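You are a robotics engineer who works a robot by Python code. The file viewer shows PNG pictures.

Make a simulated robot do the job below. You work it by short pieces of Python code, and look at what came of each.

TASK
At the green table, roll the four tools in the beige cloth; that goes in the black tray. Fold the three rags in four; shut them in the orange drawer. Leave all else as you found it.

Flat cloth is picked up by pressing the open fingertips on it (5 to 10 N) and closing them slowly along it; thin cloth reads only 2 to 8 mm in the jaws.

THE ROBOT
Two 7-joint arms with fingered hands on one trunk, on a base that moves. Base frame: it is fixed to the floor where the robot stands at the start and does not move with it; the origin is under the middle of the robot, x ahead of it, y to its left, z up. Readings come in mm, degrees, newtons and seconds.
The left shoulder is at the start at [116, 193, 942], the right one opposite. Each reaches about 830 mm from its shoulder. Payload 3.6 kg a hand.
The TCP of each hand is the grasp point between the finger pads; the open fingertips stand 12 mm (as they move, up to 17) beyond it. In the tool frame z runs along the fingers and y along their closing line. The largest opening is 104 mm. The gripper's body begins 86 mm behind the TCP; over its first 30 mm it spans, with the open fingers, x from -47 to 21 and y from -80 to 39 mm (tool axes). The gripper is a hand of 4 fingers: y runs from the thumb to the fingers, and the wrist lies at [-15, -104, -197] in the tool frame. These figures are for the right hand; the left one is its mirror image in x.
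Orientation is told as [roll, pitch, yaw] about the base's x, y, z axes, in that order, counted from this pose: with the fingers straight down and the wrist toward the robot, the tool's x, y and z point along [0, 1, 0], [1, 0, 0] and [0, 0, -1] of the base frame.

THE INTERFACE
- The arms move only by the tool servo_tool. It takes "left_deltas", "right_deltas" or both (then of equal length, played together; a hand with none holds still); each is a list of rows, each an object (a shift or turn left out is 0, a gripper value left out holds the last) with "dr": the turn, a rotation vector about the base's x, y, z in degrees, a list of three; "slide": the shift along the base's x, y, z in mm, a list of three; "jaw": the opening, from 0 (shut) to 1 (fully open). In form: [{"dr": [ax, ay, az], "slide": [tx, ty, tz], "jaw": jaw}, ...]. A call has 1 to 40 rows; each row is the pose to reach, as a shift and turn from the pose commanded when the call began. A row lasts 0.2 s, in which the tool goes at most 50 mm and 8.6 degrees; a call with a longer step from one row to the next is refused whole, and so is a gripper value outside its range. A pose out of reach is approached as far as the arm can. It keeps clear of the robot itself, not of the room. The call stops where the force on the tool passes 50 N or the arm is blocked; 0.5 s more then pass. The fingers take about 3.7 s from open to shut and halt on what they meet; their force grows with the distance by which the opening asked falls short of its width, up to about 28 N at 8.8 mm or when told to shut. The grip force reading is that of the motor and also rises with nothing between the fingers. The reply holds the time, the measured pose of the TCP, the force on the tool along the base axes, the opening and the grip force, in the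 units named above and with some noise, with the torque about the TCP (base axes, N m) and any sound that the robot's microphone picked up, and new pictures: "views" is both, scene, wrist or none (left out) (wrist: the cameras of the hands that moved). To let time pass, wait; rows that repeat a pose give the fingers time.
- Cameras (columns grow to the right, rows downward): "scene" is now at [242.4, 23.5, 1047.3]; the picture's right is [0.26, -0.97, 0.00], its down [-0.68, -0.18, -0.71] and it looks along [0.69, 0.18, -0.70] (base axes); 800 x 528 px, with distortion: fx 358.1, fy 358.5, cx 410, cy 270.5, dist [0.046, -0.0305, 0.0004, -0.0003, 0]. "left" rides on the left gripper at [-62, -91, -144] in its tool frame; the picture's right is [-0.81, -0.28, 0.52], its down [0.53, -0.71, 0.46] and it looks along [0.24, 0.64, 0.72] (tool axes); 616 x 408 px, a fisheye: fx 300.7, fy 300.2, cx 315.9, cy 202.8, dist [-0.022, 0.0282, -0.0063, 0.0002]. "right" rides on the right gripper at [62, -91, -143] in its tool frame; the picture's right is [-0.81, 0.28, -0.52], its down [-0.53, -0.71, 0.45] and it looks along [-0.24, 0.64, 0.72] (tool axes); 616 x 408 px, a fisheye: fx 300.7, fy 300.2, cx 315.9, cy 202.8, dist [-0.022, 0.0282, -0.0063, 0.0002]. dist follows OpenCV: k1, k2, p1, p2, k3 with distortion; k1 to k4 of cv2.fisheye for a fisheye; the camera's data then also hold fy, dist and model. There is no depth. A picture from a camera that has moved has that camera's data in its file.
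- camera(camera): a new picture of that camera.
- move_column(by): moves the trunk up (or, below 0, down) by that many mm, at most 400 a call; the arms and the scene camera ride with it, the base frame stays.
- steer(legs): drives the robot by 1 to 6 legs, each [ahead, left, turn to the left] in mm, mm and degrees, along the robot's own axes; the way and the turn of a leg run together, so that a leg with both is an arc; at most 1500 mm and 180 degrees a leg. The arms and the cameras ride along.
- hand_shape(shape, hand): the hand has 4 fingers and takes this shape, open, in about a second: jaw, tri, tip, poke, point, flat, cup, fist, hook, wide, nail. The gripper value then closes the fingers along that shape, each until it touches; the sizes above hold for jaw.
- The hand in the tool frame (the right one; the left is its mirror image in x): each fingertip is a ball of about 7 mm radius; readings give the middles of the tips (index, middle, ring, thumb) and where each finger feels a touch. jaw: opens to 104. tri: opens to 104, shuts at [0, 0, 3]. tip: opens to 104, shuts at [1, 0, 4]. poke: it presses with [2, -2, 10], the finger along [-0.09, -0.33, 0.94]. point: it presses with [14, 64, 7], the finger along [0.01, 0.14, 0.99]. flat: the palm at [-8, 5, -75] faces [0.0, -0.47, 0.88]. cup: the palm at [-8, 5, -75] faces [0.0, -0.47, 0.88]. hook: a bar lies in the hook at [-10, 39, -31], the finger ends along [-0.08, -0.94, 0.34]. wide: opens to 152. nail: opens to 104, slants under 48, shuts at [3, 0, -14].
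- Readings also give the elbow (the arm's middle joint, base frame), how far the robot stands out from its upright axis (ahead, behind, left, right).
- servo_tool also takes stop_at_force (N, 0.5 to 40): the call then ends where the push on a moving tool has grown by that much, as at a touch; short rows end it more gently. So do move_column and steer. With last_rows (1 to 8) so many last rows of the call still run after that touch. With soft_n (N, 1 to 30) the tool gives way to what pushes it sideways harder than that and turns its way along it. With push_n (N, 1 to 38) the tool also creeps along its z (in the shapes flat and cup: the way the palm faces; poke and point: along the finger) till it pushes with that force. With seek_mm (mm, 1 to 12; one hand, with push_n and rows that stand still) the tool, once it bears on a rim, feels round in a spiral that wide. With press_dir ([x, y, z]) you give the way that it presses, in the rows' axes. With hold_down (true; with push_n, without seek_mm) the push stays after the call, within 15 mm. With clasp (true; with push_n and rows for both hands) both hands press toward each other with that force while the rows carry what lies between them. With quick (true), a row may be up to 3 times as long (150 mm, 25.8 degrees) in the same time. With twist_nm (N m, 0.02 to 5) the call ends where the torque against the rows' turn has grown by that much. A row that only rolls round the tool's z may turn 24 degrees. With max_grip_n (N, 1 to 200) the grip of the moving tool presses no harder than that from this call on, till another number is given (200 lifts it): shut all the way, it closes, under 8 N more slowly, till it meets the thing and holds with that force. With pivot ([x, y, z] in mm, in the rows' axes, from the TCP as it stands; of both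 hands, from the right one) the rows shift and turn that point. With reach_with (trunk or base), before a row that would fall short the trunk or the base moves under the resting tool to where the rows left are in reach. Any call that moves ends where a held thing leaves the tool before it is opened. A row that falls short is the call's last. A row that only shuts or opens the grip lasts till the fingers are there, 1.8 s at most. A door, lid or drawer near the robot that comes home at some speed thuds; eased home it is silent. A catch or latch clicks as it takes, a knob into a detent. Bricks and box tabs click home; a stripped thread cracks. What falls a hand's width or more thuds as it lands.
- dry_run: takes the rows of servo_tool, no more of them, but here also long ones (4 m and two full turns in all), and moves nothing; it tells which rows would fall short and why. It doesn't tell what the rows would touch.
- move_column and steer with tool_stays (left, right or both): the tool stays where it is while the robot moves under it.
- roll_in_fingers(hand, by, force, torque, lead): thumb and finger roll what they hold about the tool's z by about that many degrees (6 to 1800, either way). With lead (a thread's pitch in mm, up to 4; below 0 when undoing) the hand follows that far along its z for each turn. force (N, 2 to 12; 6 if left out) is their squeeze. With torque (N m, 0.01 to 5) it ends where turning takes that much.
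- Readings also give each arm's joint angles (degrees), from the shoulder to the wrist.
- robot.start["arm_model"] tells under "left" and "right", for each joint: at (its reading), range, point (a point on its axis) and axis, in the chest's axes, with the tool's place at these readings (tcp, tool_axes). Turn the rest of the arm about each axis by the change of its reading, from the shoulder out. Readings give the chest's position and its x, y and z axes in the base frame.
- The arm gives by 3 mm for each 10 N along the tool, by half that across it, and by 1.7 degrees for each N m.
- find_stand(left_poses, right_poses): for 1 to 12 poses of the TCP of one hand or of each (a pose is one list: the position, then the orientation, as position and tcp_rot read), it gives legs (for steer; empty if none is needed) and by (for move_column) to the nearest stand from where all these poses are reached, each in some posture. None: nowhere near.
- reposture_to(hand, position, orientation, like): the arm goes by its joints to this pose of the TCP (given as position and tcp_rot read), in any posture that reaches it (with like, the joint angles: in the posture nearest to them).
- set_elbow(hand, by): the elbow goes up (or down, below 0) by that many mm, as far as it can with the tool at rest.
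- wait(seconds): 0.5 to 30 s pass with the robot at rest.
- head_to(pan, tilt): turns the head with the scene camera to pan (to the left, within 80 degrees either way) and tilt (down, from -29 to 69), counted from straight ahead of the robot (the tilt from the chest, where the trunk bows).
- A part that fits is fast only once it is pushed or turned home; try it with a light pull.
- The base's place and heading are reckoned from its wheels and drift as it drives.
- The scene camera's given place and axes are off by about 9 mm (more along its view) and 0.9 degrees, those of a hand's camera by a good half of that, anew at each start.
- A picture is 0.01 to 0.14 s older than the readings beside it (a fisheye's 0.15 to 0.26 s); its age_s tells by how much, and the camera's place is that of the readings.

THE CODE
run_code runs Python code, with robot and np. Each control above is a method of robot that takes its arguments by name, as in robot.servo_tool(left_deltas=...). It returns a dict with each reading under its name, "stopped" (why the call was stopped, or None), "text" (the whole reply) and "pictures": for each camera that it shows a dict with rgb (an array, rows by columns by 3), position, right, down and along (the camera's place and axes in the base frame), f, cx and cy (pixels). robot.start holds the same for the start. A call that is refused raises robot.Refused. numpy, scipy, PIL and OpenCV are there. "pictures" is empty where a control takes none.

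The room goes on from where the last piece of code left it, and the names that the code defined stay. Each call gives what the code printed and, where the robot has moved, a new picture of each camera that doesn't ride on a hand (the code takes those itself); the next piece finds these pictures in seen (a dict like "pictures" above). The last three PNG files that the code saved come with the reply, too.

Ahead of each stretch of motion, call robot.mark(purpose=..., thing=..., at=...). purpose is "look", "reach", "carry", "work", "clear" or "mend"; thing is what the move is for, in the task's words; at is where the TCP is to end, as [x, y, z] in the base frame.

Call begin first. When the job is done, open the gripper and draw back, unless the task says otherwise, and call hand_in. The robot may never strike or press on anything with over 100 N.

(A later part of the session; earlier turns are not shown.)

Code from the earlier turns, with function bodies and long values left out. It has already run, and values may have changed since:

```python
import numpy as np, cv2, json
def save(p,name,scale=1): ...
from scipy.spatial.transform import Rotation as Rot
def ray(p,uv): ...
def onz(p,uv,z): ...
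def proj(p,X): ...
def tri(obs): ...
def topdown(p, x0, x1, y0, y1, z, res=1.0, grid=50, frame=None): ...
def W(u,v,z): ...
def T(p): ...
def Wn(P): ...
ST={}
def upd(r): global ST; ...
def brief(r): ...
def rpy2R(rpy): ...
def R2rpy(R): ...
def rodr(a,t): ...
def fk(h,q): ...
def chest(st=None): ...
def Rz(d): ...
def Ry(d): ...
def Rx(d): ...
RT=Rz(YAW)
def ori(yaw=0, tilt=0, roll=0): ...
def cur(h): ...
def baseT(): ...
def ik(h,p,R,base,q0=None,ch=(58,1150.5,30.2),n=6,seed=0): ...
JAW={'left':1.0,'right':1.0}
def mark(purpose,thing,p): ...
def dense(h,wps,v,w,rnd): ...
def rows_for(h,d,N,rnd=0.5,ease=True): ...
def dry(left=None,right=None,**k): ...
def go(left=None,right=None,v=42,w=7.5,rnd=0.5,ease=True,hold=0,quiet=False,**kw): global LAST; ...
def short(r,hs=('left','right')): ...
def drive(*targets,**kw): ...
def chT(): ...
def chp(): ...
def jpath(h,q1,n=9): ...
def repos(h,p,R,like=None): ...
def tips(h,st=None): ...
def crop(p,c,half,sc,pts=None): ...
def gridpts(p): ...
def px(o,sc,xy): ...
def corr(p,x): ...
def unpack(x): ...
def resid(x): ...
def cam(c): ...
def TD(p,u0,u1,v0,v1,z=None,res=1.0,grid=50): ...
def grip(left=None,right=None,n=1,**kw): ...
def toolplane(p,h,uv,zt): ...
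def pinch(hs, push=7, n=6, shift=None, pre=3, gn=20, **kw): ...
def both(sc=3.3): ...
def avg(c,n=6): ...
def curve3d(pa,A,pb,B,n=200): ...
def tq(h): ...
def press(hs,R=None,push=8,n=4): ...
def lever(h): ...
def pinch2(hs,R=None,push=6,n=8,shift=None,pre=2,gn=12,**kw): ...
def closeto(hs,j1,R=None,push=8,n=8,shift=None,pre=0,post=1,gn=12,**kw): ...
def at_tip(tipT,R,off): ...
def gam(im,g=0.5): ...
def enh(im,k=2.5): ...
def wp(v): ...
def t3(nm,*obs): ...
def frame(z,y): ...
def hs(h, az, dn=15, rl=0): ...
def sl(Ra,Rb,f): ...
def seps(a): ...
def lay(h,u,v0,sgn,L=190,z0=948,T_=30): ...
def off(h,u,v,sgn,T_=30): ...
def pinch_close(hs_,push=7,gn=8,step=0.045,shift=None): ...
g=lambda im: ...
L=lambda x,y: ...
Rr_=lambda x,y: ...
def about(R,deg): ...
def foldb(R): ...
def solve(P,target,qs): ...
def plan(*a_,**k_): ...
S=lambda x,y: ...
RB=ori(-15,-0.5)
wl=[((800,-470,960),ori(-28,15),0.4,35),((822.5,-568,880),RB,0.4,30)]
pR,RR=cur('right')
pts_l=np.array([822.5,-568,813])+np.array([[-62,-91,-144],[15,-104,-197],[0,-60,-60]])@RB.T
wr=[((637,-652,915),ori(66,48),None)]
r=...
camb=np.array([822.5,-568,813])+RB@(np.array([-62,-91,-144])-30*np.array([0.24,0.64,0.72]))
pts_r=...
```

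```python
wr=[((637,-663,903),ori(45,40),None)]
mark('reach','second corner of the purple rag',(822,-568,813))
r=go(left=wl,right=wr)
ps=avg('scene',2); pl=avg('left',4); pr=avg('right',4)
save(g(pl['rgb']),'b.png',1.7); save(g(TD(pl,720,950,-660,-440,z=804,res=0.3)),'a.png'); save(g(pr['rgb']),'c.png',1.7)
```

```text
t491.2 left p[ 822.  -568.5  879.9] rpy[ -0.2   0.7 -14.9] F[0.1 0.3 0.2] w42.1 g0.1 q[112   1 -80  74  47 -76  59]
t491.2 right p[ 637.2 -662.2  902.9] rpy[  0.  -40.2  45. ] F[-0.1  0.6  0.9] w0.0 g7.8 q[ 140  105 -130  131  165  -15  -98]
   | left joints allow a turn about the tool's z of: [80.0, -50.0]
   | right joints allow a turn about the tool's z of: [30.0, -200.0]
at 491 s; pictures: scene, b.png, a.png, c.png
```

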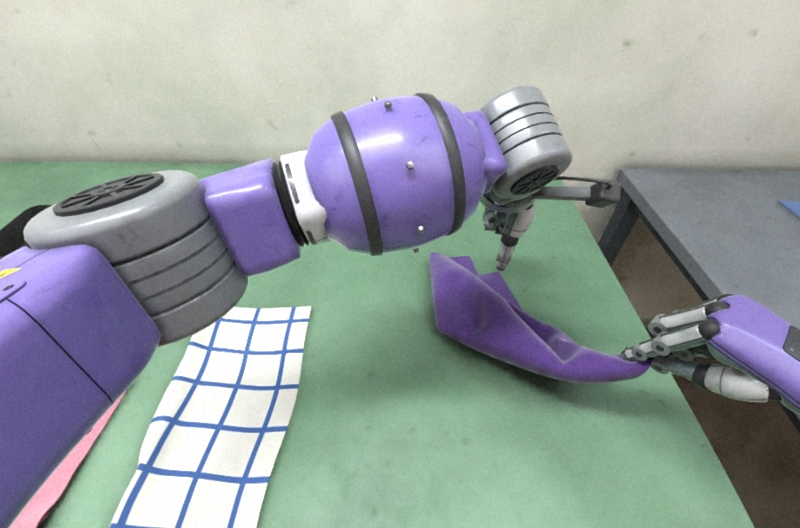

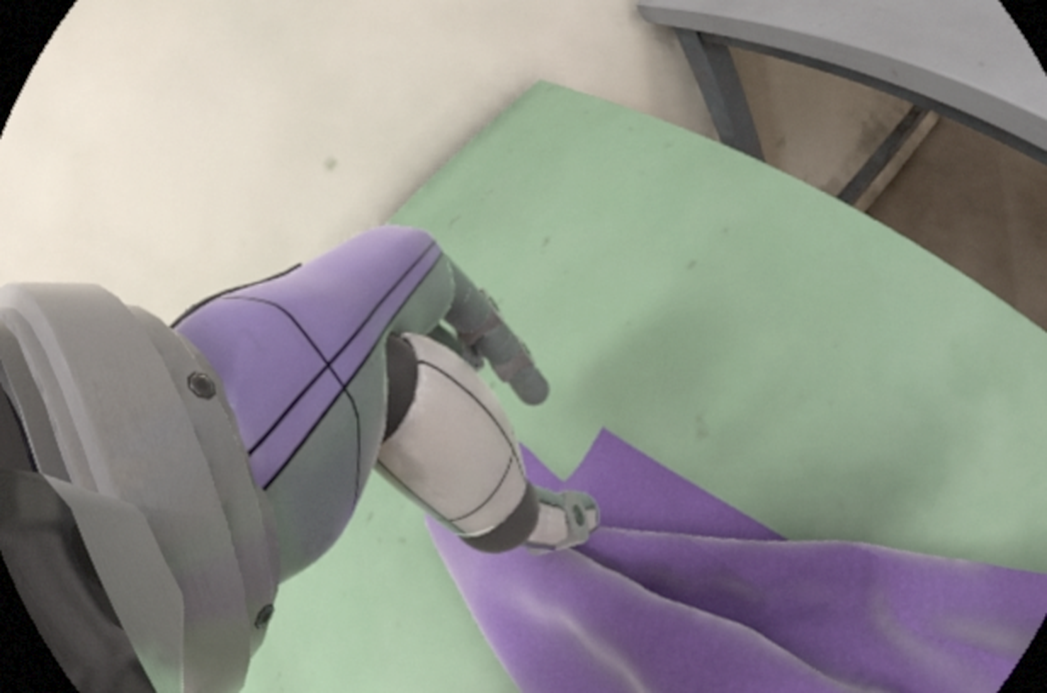

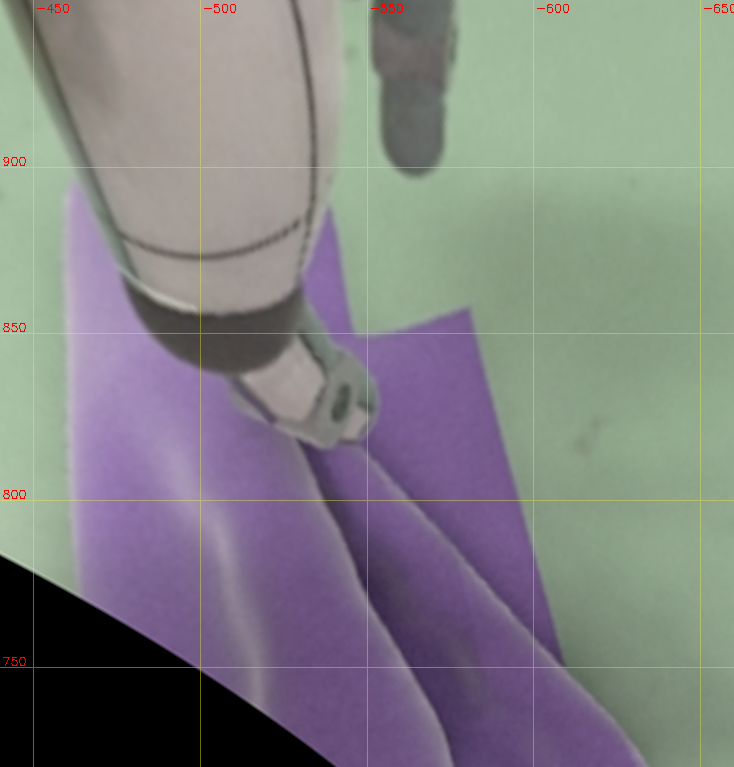

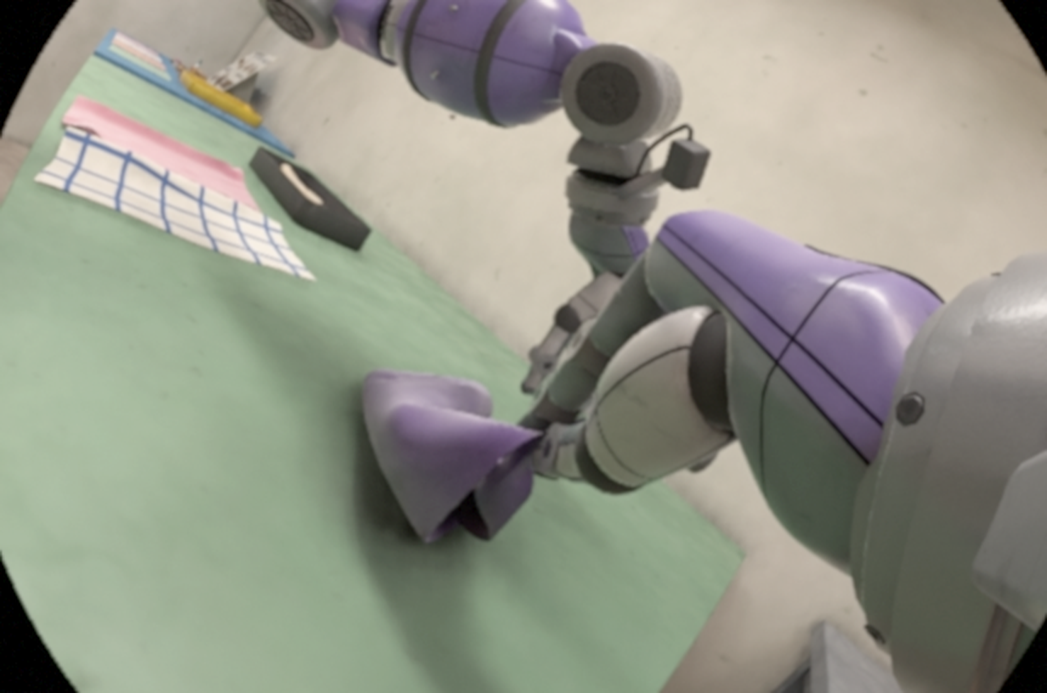

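```python
RB=ori(1,-0.5)
wl=[((825,-577,850),RB,0.375,16),((824.5,-577,816),RB,0.375,12)]
r=dry(left=wl)
if 'short' not in r['text']:
    r=go(left=wl,stop_at_force=8)
    if not r['stopped']: press(['left'],R={'left':RB},push=6.5)
    pl=avg('left',2); save(g(crop(pl,(330,270),(130,110),4)[0]),'b.png')
```

```text
rows 6 every row is in reach
left fingertips at the last pose, as now bent (base frame): [[1001.0, -241.0, 812.0], [968.0, -244.0, 864.0], [959.0, -231.0, 871.0], [948.0, -262.0, 813.0]]
t494.4 left p[ 825.1 -576.9  816.4] rpy[-0.   0.4  0.7] F[0.2 0.  0.1] w39.6 g0.1 q[108  -6 -86  65  39 -78  75]
   | left joints allow a turn about the tool's z of: [90.0, -30.0]
t495.4 left p[ 825.5 -577.5  813.9] rpy[-0.1  0.   1.3] F[-0.1  1.   7.2] w40.0 g0.0 q[107  -6 -86  64  38 -77  76]
   | left joints allow a turn about the tool's z of: [90.0, -30.0]
left lever (array([-0.7,  1.9]), array([ 1. , -0. , -7.2]))
at 495 s; pictures: scene, b.png
```

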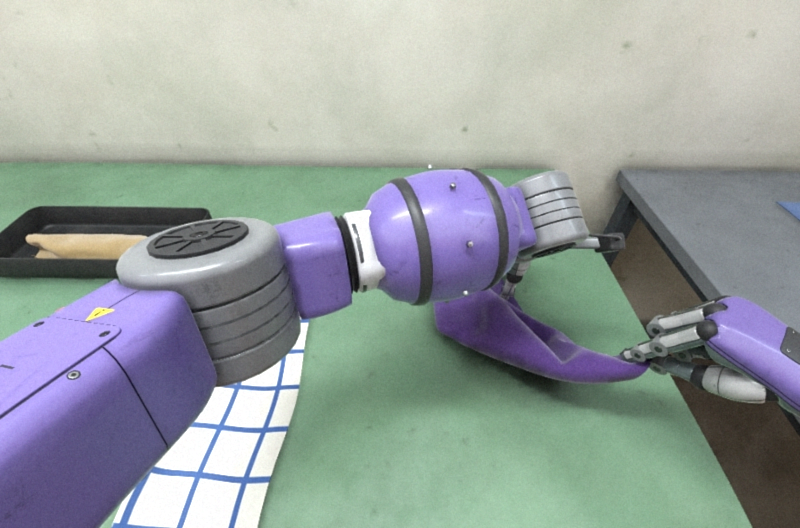

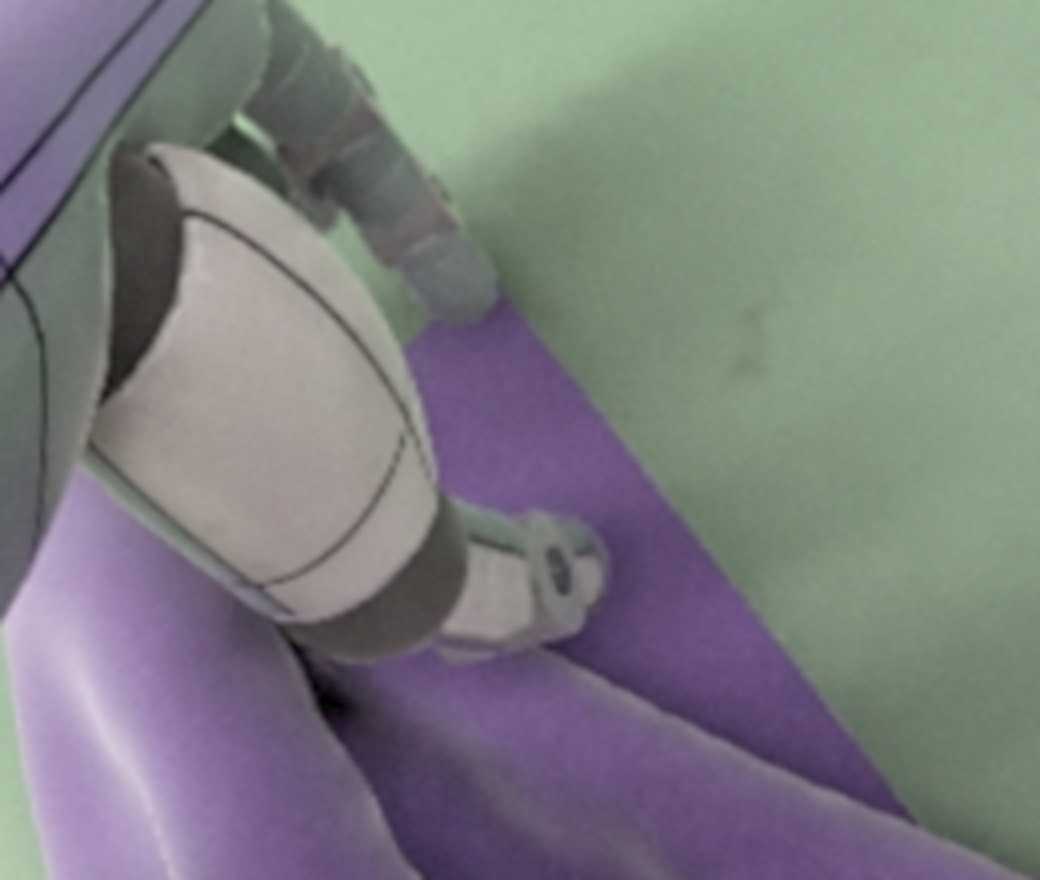

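```python
mark('work','pinch the second corner of the purple rag',(818,-577,812))
ok=pinch_close(['left'],push=6.5,step=0.04,shift={'left':(-6,0,0)})
pl=avg('left',2); save(g(crop(pl,(330,270),(130,110),4)[0]),'b.png')
```

```text
t499.8 left p[ 820.2 -577.5  813.5] rpy[-0.2 -0.1  1.2] F[1.8 0.8 8. ] w7.6 g8.2 q[107  -6 -86  66  38 -78  77]
   | left joints allow a turn about the tool's z of: [90.0, -30.0]
left tips [[-1.4, 8.4, 2.9], [7.2, -1.7, -59.4], [25.3, -4.5, -65.1], [0.5, -6.5, 1.2]] lever (array([-0.8,  0.3]), array([ 0.8,  1.8, -8. ]))
at 500 s; pictures: scene, b.png
```

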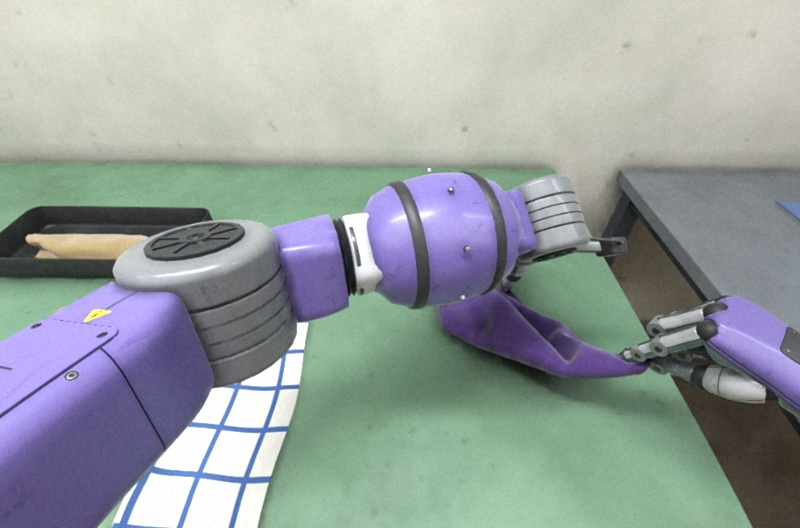

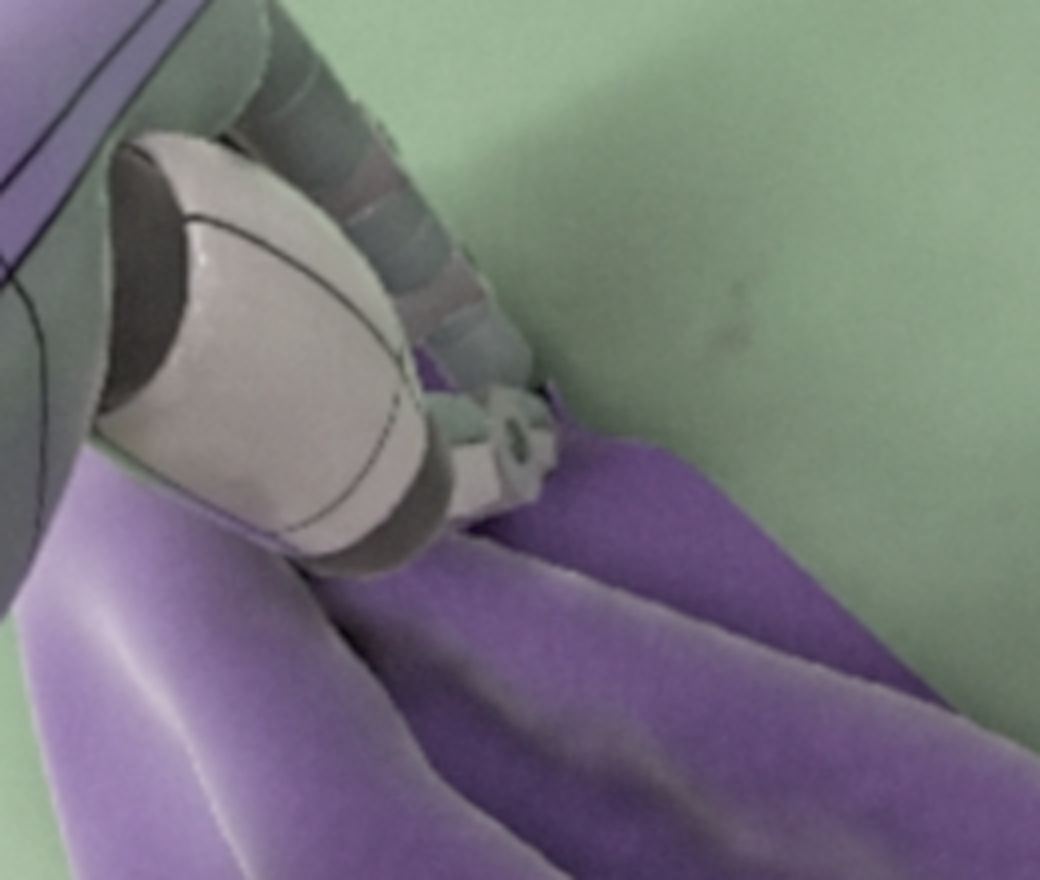

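```python
pL,RL=cur('left'); pR,RR=cur('right')
wl=[(pL+[0,0,14],RL,None,6),((822,-565,900),ori(3,3),None,22),((805,-490,1025),ori(8,10),None,30),((745,-400,1135),ori(10,15),None,30)]
wr=[(pR+[0,0,14],RR,None,6),((665,-690,975),ori(38,32),None,22),((715,-680,1060),ori(28,24),None,30),((745,-630,1135),ori(15,15),None,30)]
print(seps(plan(wl,wr)))
r=dry(left=wl,right=wr)
```

```text
[221. 220. 218. 215. 212. 210. 211. 213. 214. 214. 217. 220. 221. 222. 224. 228. 230.]
rows 17 every row is in reach
left fingertips at the last pose, as now bent (base frame): [[845.0, -110.0, 1130.0], [818.0, -115.0, 1188.0], [806.0, -103.0, 1193.0], [832.0, -117.0, 1127.0]]
right fingertips at the last pose, as now bent (base frame): [[918.0, -326.0, 1132.0], [909.0, -348.0, 1191.0], [916.0, -362.0, 1198.0], [919.0, -337.0, 1132.0]]
at 500 s; pictures: scene
```

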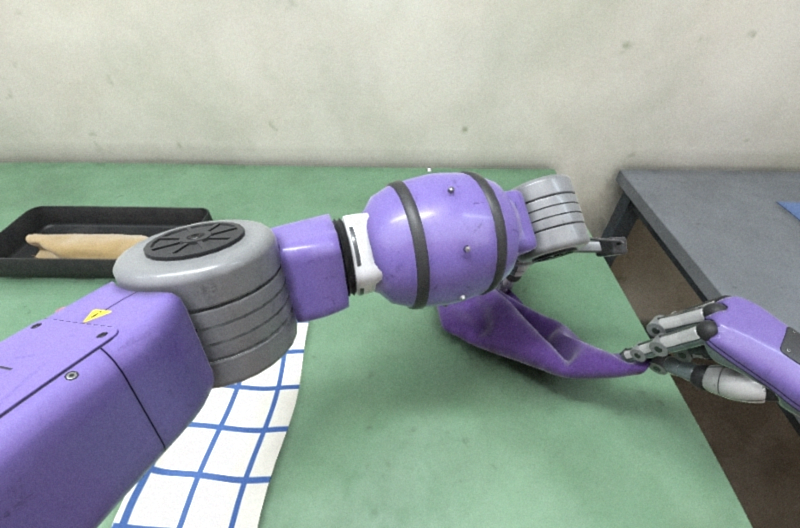

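```python
HP=np.array([[0,0,0],[0,38,-30],[0,-40,-35],[-12,50,-65],[-10,-45,-75],[-12,20,-100],[-15,-30,-130],[-15,-70,-165],[-15,-104,-197],[66,-104,-158]],float); HR=np.array([10,14,16,25,25,35,38,42,55,28.])
def clear(a):
    out=[]
    P={h:cur(h) for h in('left','right')}
    n=len(list(a.values())[0])
    for i in range(n):
        X={}
        for h in P:
            p,R=P[h]
            if h+'_deltas' in a:
                row=a[h+'_deltas'][i]; p=p+RT.T@np.array(row['slide']); R=Rot.from_rotvec(np.radians(RT.T@np.array(row['dr']))).as_matrix()@R
            X[h]=p+(HP*([-1,1,1] if h=='left' else 1))@R.T
        out.append((np.linalg.norm(X['left'][:,None]-X['right'][None],axis=2)-HR[:,None]-HR[None]).min())
    return np.round(out)
wl=[(pL+[0,0,14],RL,None,6),((825,-545,900),ori(-8,3),None,22),((805,-480,1025),ori(-3,10),None,30),((745,-400,1135),ori(8,15),None,30)]
wr=[(pR+[0,0,10],RR,None,4.3),((650,-675,960),ori(40,36),None,22),((700,-675,1055),ori(30,26),None,30),((745,-632,1135),ori(15,15),None,30)]
a=plan(wl,wr); print(seps(a)); print(clear(a))
r=dry(left=wl,right=wr)
if 'short' not in r['text'] and clear(a).min()>12:
    mark('work','spread the purple rag',(745,-400,1135))
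    r=go(left=wl,right=wr,hold=2)
    ps=cam('scene'); pl=cam('left'); pr=cam('right')
    save(g(ps['rgb']),'a.png',1.6); save(g(pl['rgb']),'b.png',1.5); save(g(pr['rgb']),'c.png',1.5)
```

```text
[220. 219. 218. 218. 220. 223. 224. 222. 220. 221. 223. 224. 223. 222. 225. 229. 232.]
[ 28.  27.  28.  29.  33.  41.  49.  54.  63.  75.  89. 101. 106. 112.  92.  74.  66.]
rows 17 every row is in reach
left fingertips at the last pose, as now bent (base frame): [[846.0, -111.0, 1130.0], [818.0, -115.0, 1188.0], [807.0, -102.0, 1193.0], [832.0, -117.0, 1127.0]]
right fingertips at the last pose, as now bent (base frame): [[919.0, -328.0, 1132.0], [910.0, -350.0, 1191.0], [917.0, -364.0, 1198.0], [920.0, -339.0, 1132.0]]
t501.2 left p[ 819.7 -567.   846.6] rpy[ 0.2 -0.3 -1.7] F[ 0.3 -0.   0.1] w0.0 g2.6 q[110  -2 -84  72  40 -80  74]
t501.2 right p[ 638.4 -664.9  919.6] rpy[ -0.1 -39.4  44.5] F[-0.3  0.4  0.7] w0.0 g8.1 q[ 140  106 -127  132  151  -15  -82]
   | left joints allow a turn about the tool's z of: [100.0, -40.0]
   | right joints allow a turn about the tool's z of: [30.0, -190.0]
   | stopped in row 5 (left hand): the held thing left the tool; the commanded pose is now the measured one
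   stopped: stopped in row 5 (left hand): the held thing left the tool; the commanded pose is now the measured one
at 501 s; pictures: scene, a.png, b.png, c.png
```

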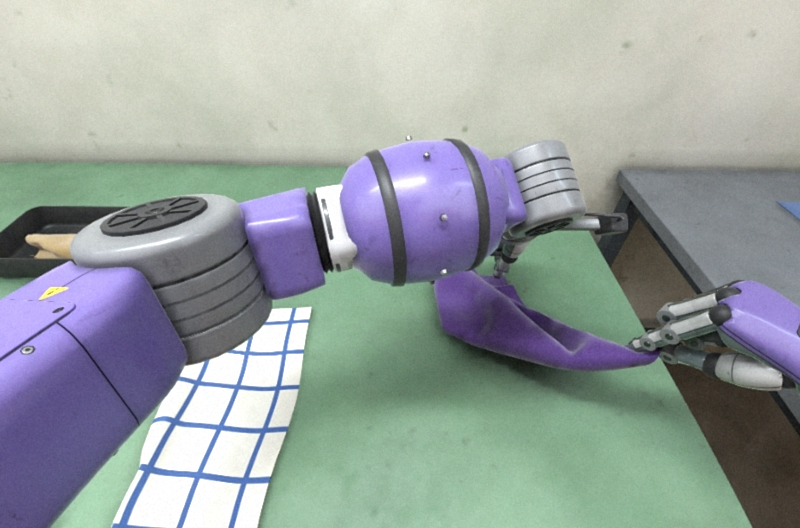

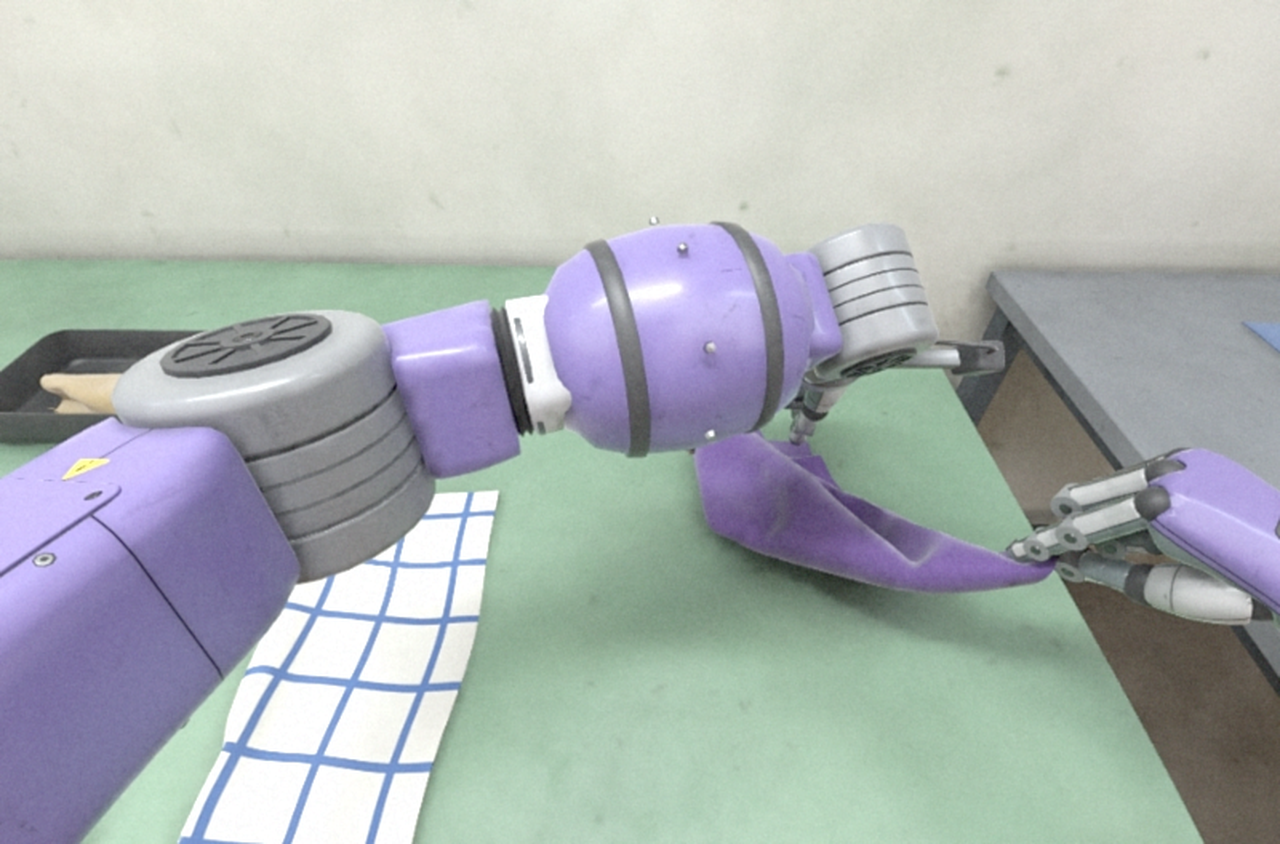

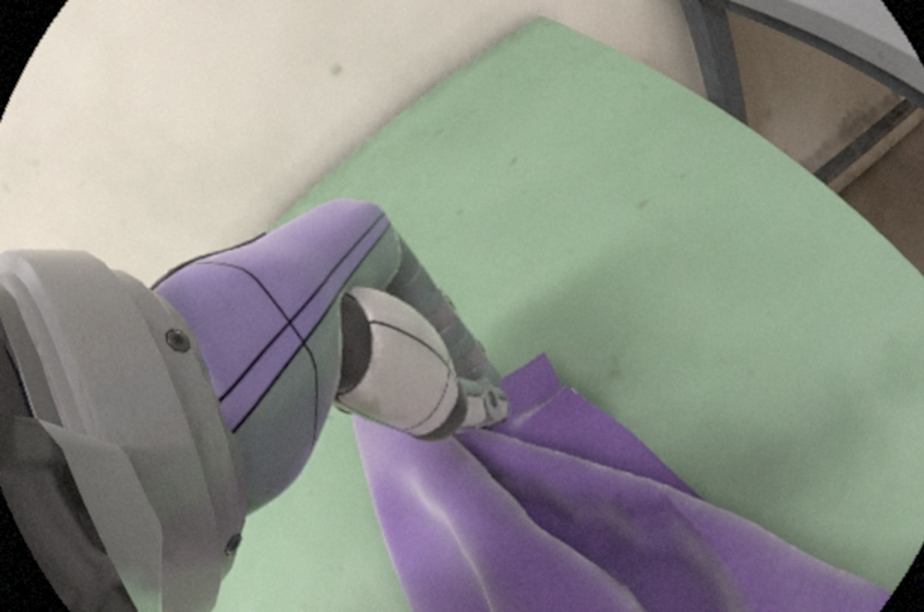

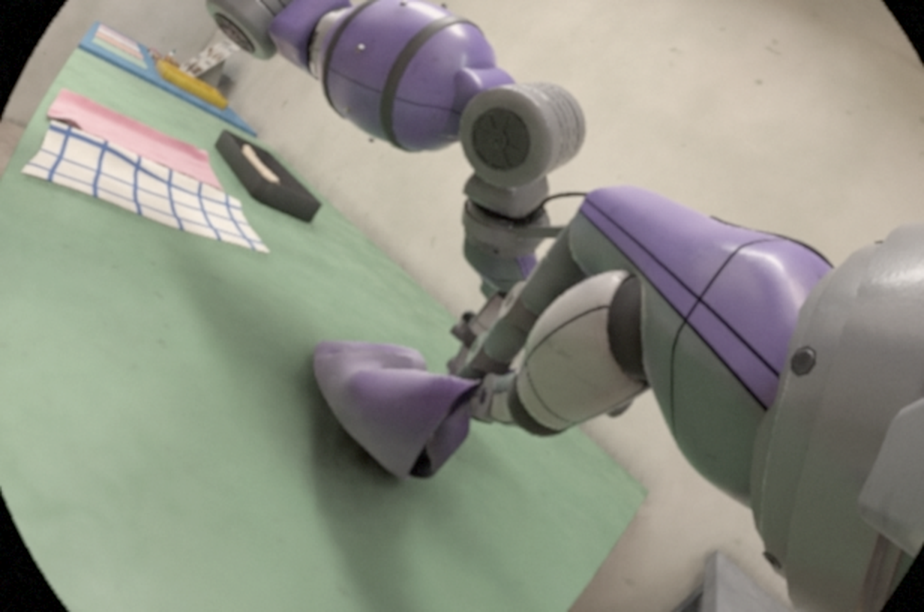

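```python
JAW['left']=0.0
ps=avg('scene',4); pl=avg('left',4)
save(g(TD(pl,740,900,-650,-490,z=803,res=0.2,grid=20)),'a.png'); save(g(TD(ps,740,900,-650,-490,z=803,res=0.2,grid=20)),'b.png')
```

```text
at 501 s; pictures: a.png, b.png
```

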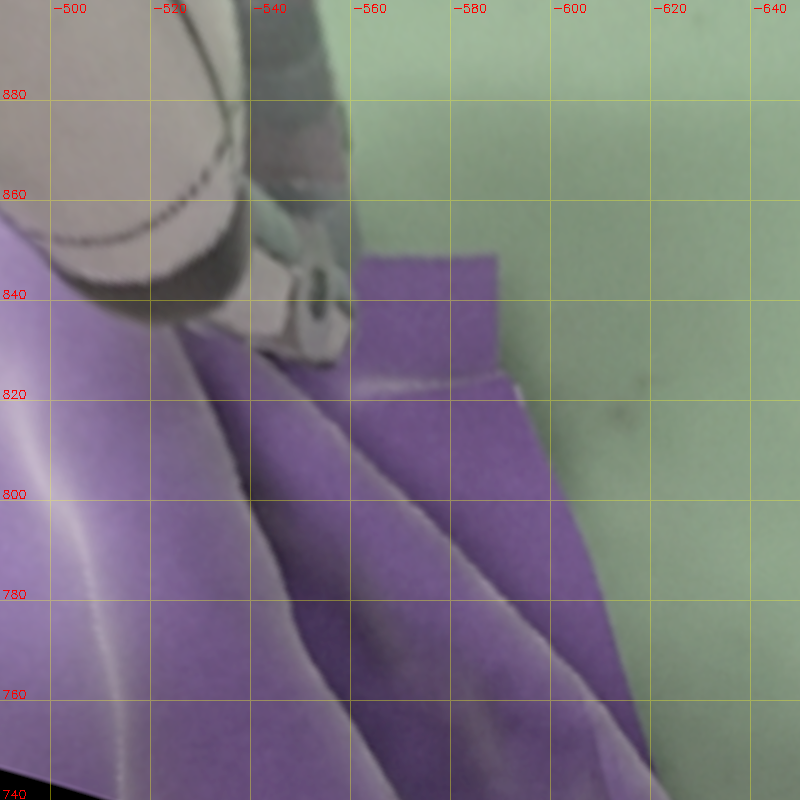

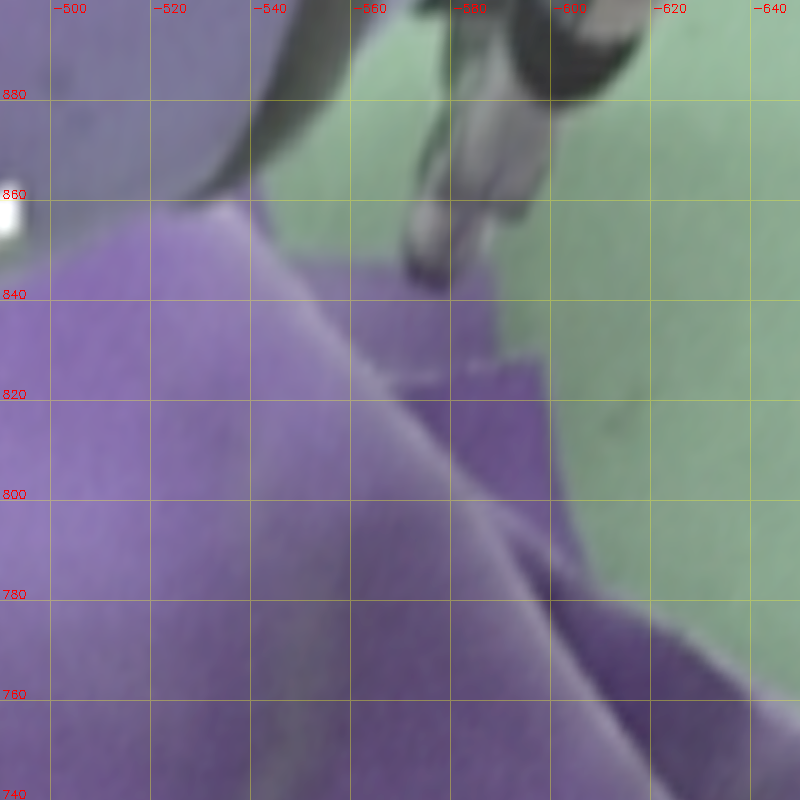

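```python
mark('mend','second corner of the purple rag',(816,-587,813))
RB=ori(12,-1.2)
wl=[((816,-587,842),RB,0.385,6),((816,-587,816),RB,0.385,10)]
print(clear(plan(wl)))
r=dry(left=wl)
if 'short' not in r['text']:
    r=go(left=wl,stop_at_force=8)
    if not r['stopped']: press(['left'],R={'left':RB},push=8)
    print(ST['left_fingertips'])
    pl=avg('left',2); save(g(crop(pl,(330,270),(130,110),4)[0]),'b.png')
```

```text
[27. 27. 28. 31. 34. 31. 30. 29.]
rows 8 every row is in reach
left fingertips at the last pose, as now bent (base frame): [[975.0, -262.0, 812.0], [963.0, -259.0, 863.0], [952.0, -246.0, 872.0], [966.0, -267.0, 813.0]]
t503.7 left p[ 815.7 -587.   815.8] rpy[ 0.1  1.  12. ] F[ 0.4 -0.1  0.2] w39.2 g0.2 q[106 -12 -85  59  37 -85  84]
   | left joints allow a turn about the tool's z of: [100.0, -20.0]
t504.9 left p[ 816.5 -587.3  814.3] rpy[ 0.   0.8 12.1] F[0.4 0.5 7.5] w40.0 g0.1 q[106 -12 -85  58  36 -84  84]
   | left joints allow a turn about the tool's z of: [100.0, -20.0]
left lever (array([ 2.7, 19. ]), array([ 0.4,  0.4, -7.5]))
[[-0.9, 27.5, 3.6], [7.6, -3.8, -46.7], [25.1, -5.6, -54.7], [0.0, -27.7, 2.4]]
at 505 s; pictures: scene, b.png
```

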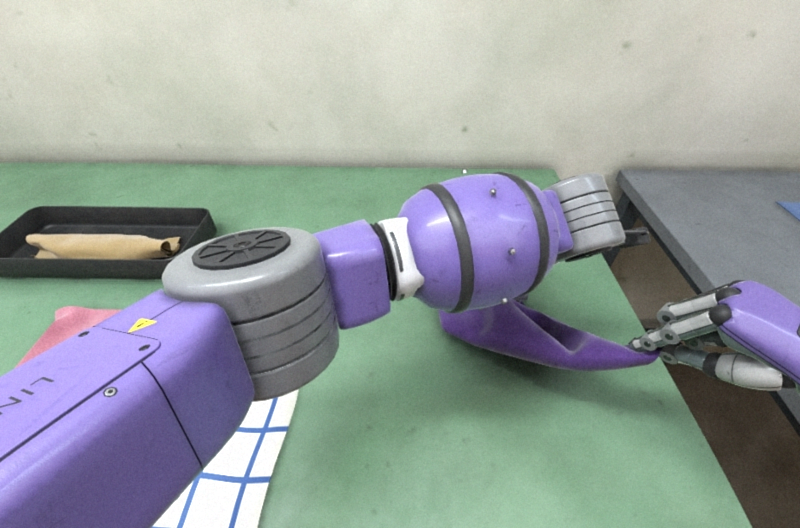

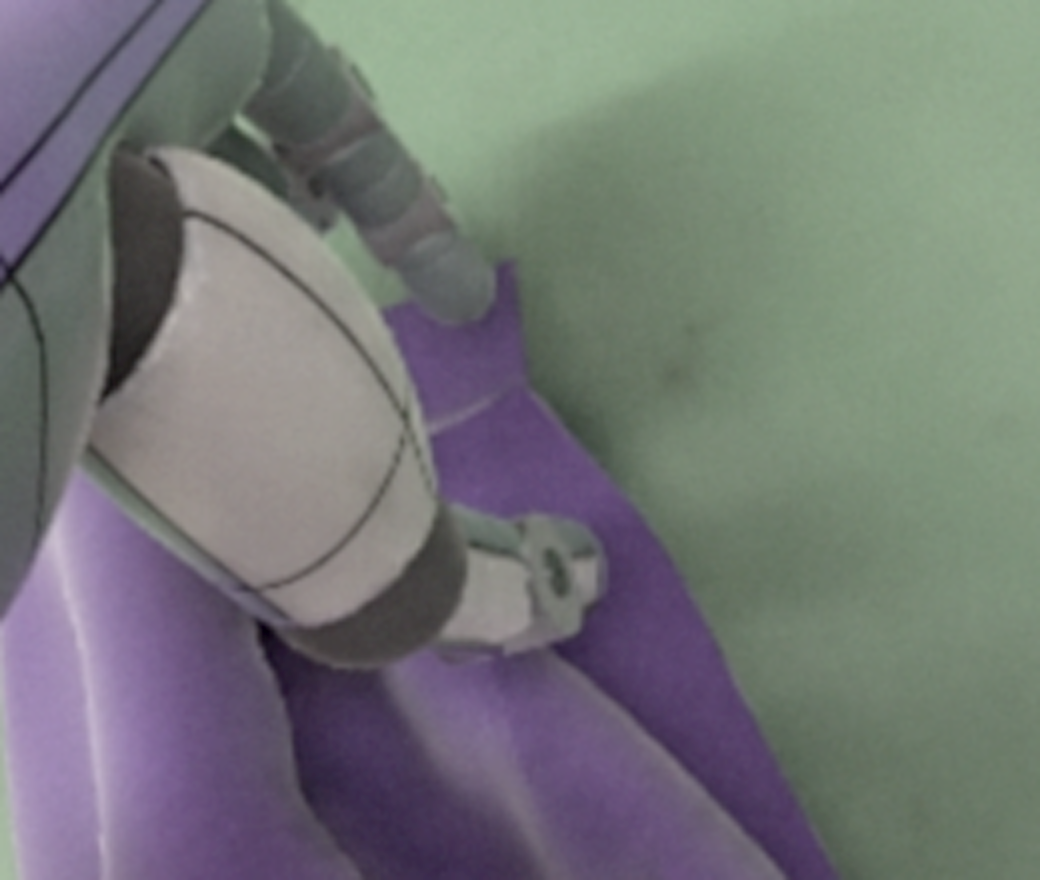

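```python
d=Rz(12)@np.array([-16.,0,0])
ok=pinch_close(['left'],push=8,step=0.04,shift={'left':d})
pl=avg('left',2); im1=g(crop(pl,(330,270),(100,100),4)[0])
if ok:
    pL,RL=cur('left')
    r=go(left=[(pL+[0,0,12],RL,None,5),(pL+[0,2,30],RL,None,8)],ease=False)
pl=avg('left',2); save(np.hstack([im1,g(crop(pl,(330,270),(100,100),4)[0])]),'b.png')
```

```text
t507.7 left p[ 801.7 -590.1  812. ] rpy[ 0.   1.  12.1] F[ 2.3 -0.   7.5] w14.4 g7.5 q[105 -11 -85  62  36 -87  86]
   | left joints allow a turn about the tool's z of: [110.0, -20.0]
left tips [[-1.4, 8.6, 2.1], [9.2, -1.9, -58.6], [24.7, -4.6, -66.2], [-1.0, -7.4, 1.0]] lever (array([ 2.2, -0.6]), array([-0.5,  2.2, -7.5]))
t509.2 left p[ 800.  -588.2  837.8] rpy[ 0.2  1.4 12.1] F[ 0.3  0.4 -0.1] w10.1 g8.4 q[110 -10 -86  65  41 -88  87]
   | left joints allow a turn about the tool's z of: [110.0, -20.0]
at 509 s; pictures: scene, b.png
```

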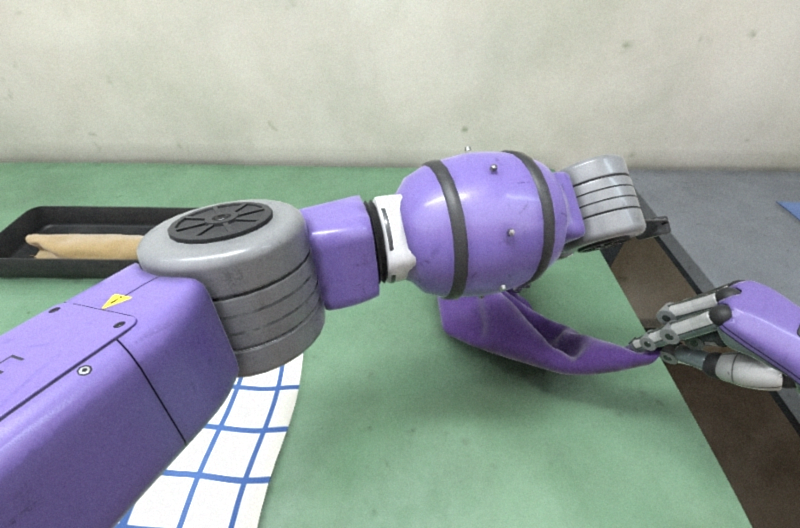

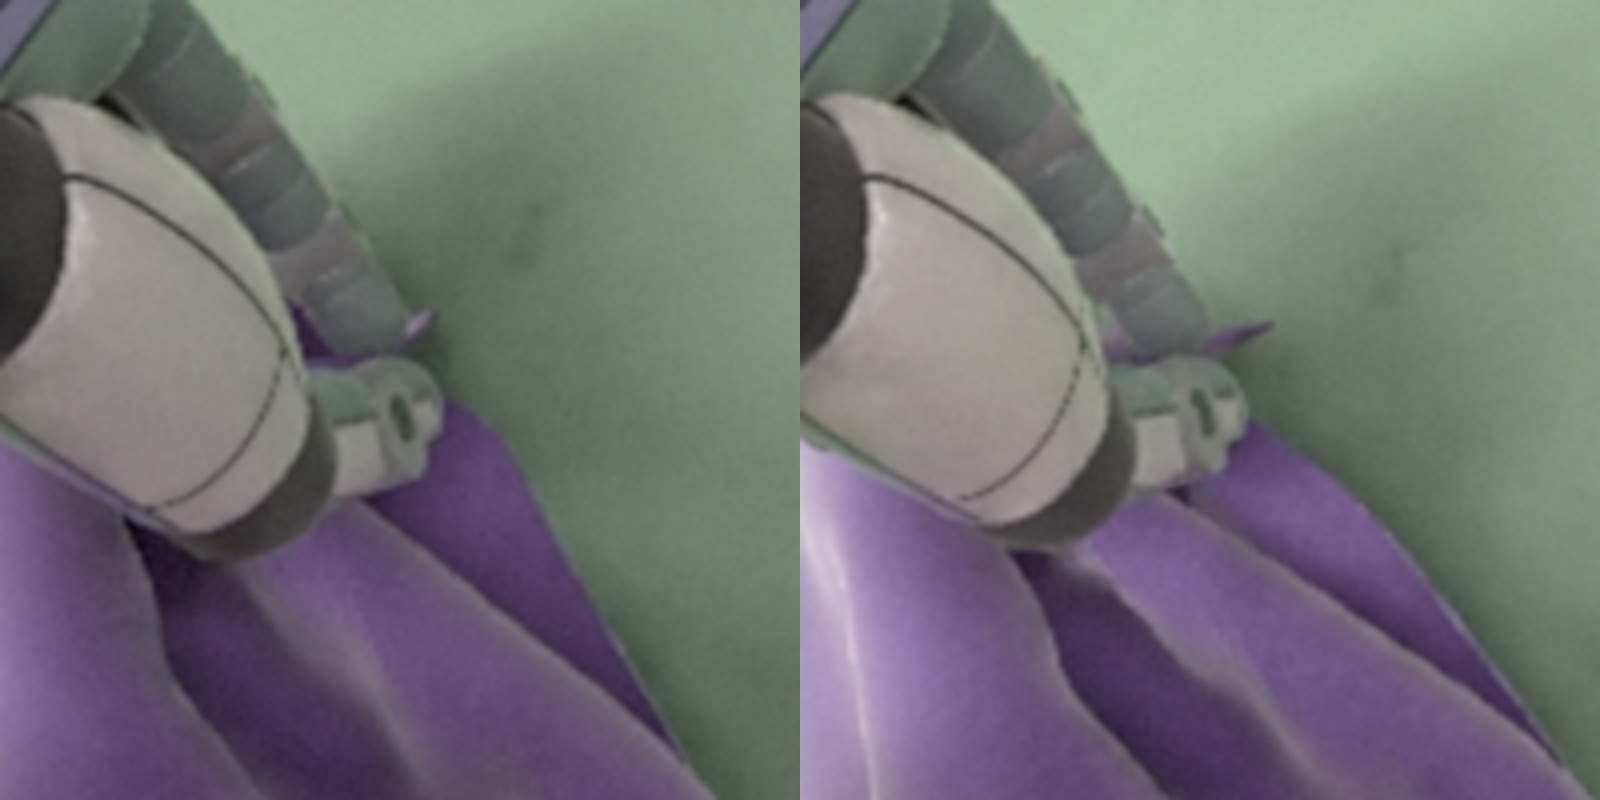

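```python
pL,RL=cur('left'); pR,RR=cur('right')
wl=[((812,-560,900),ori(0,3),None,16),((800,-490,1025),ori(0,10),None,28),((745,-410,1135),ori(12,15),None,28)]
wr=[((648,-670,965),ori(40,36),None,11),((700,-670,1055),ori(30,26),None,21),((745,-628,1135),ori(15,15),None,21)]
a=plan(wl,wr); print(seps(a)); print(clear(a))
r=dry(left=wl,right=wr)
if 'short' not in r['text'] and clear(a).min()>8:
    mark('work','spread the purple rag',(745,-410,1135))
    r=go(left=wl,right=wr,hold=2)
    ps=cam('scene'); pl=cam('left'); pr=cam('right')
    save(g(ps['rgb']),'a.png',1.6); save(g(pl['rgb']),'b.png',1.5); save(g(pr['rgb']),'c.png',1.5)
```

```text
[197. 200. 202. 205. 206. 204. 202. 202. 204. 207. 207. 206. 207. 210. 215. 218.]
[15. 10.  9. 10. 14. 18. 26. 40. 56. 73. 79. 85. 89. 70. 53. 45.]
rows 16 every row is in reach
left fingertips at the last pose, as now bent (base frame): [[849.0, -121.0, 1135.0], [822.0, -125.0, 1191.0], [810.0, -113.0, 1197.0], [836.0, -128.0, 1131.0]]
right fingertips at the last pose, as now bent (base frame): [[917.0, -324.0, 1132.0], [908.0, -345.0, 1191.0], [915.0, -360.0, 1198.0], [918.0, -334.0, 1132.0]]
t513.0 left p[ 744.7 -410.5 1134.7] rpy[ -0.3 -14.9  11.8] F[ 0.5 -0.6  0.4] w8.3 g7.9 q[ 148   24  -82  109   66 -104   90]
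t513.0 right p[ 744.9 -627.6 1134.6] rpy[  0.1 -15.1  15.1] F[-0.1  0.8 -0.1] w0.0 g7.7 q[113  53 -37 118  69 -94  37]
   | left joints allow a turn about the tool's z of: [180.0, -110.0]
   | right joints allow a turn about the tool's z of: [150.0, -180.0]
at 515 s; pictures: scene, a.png, b.png, c.png
```

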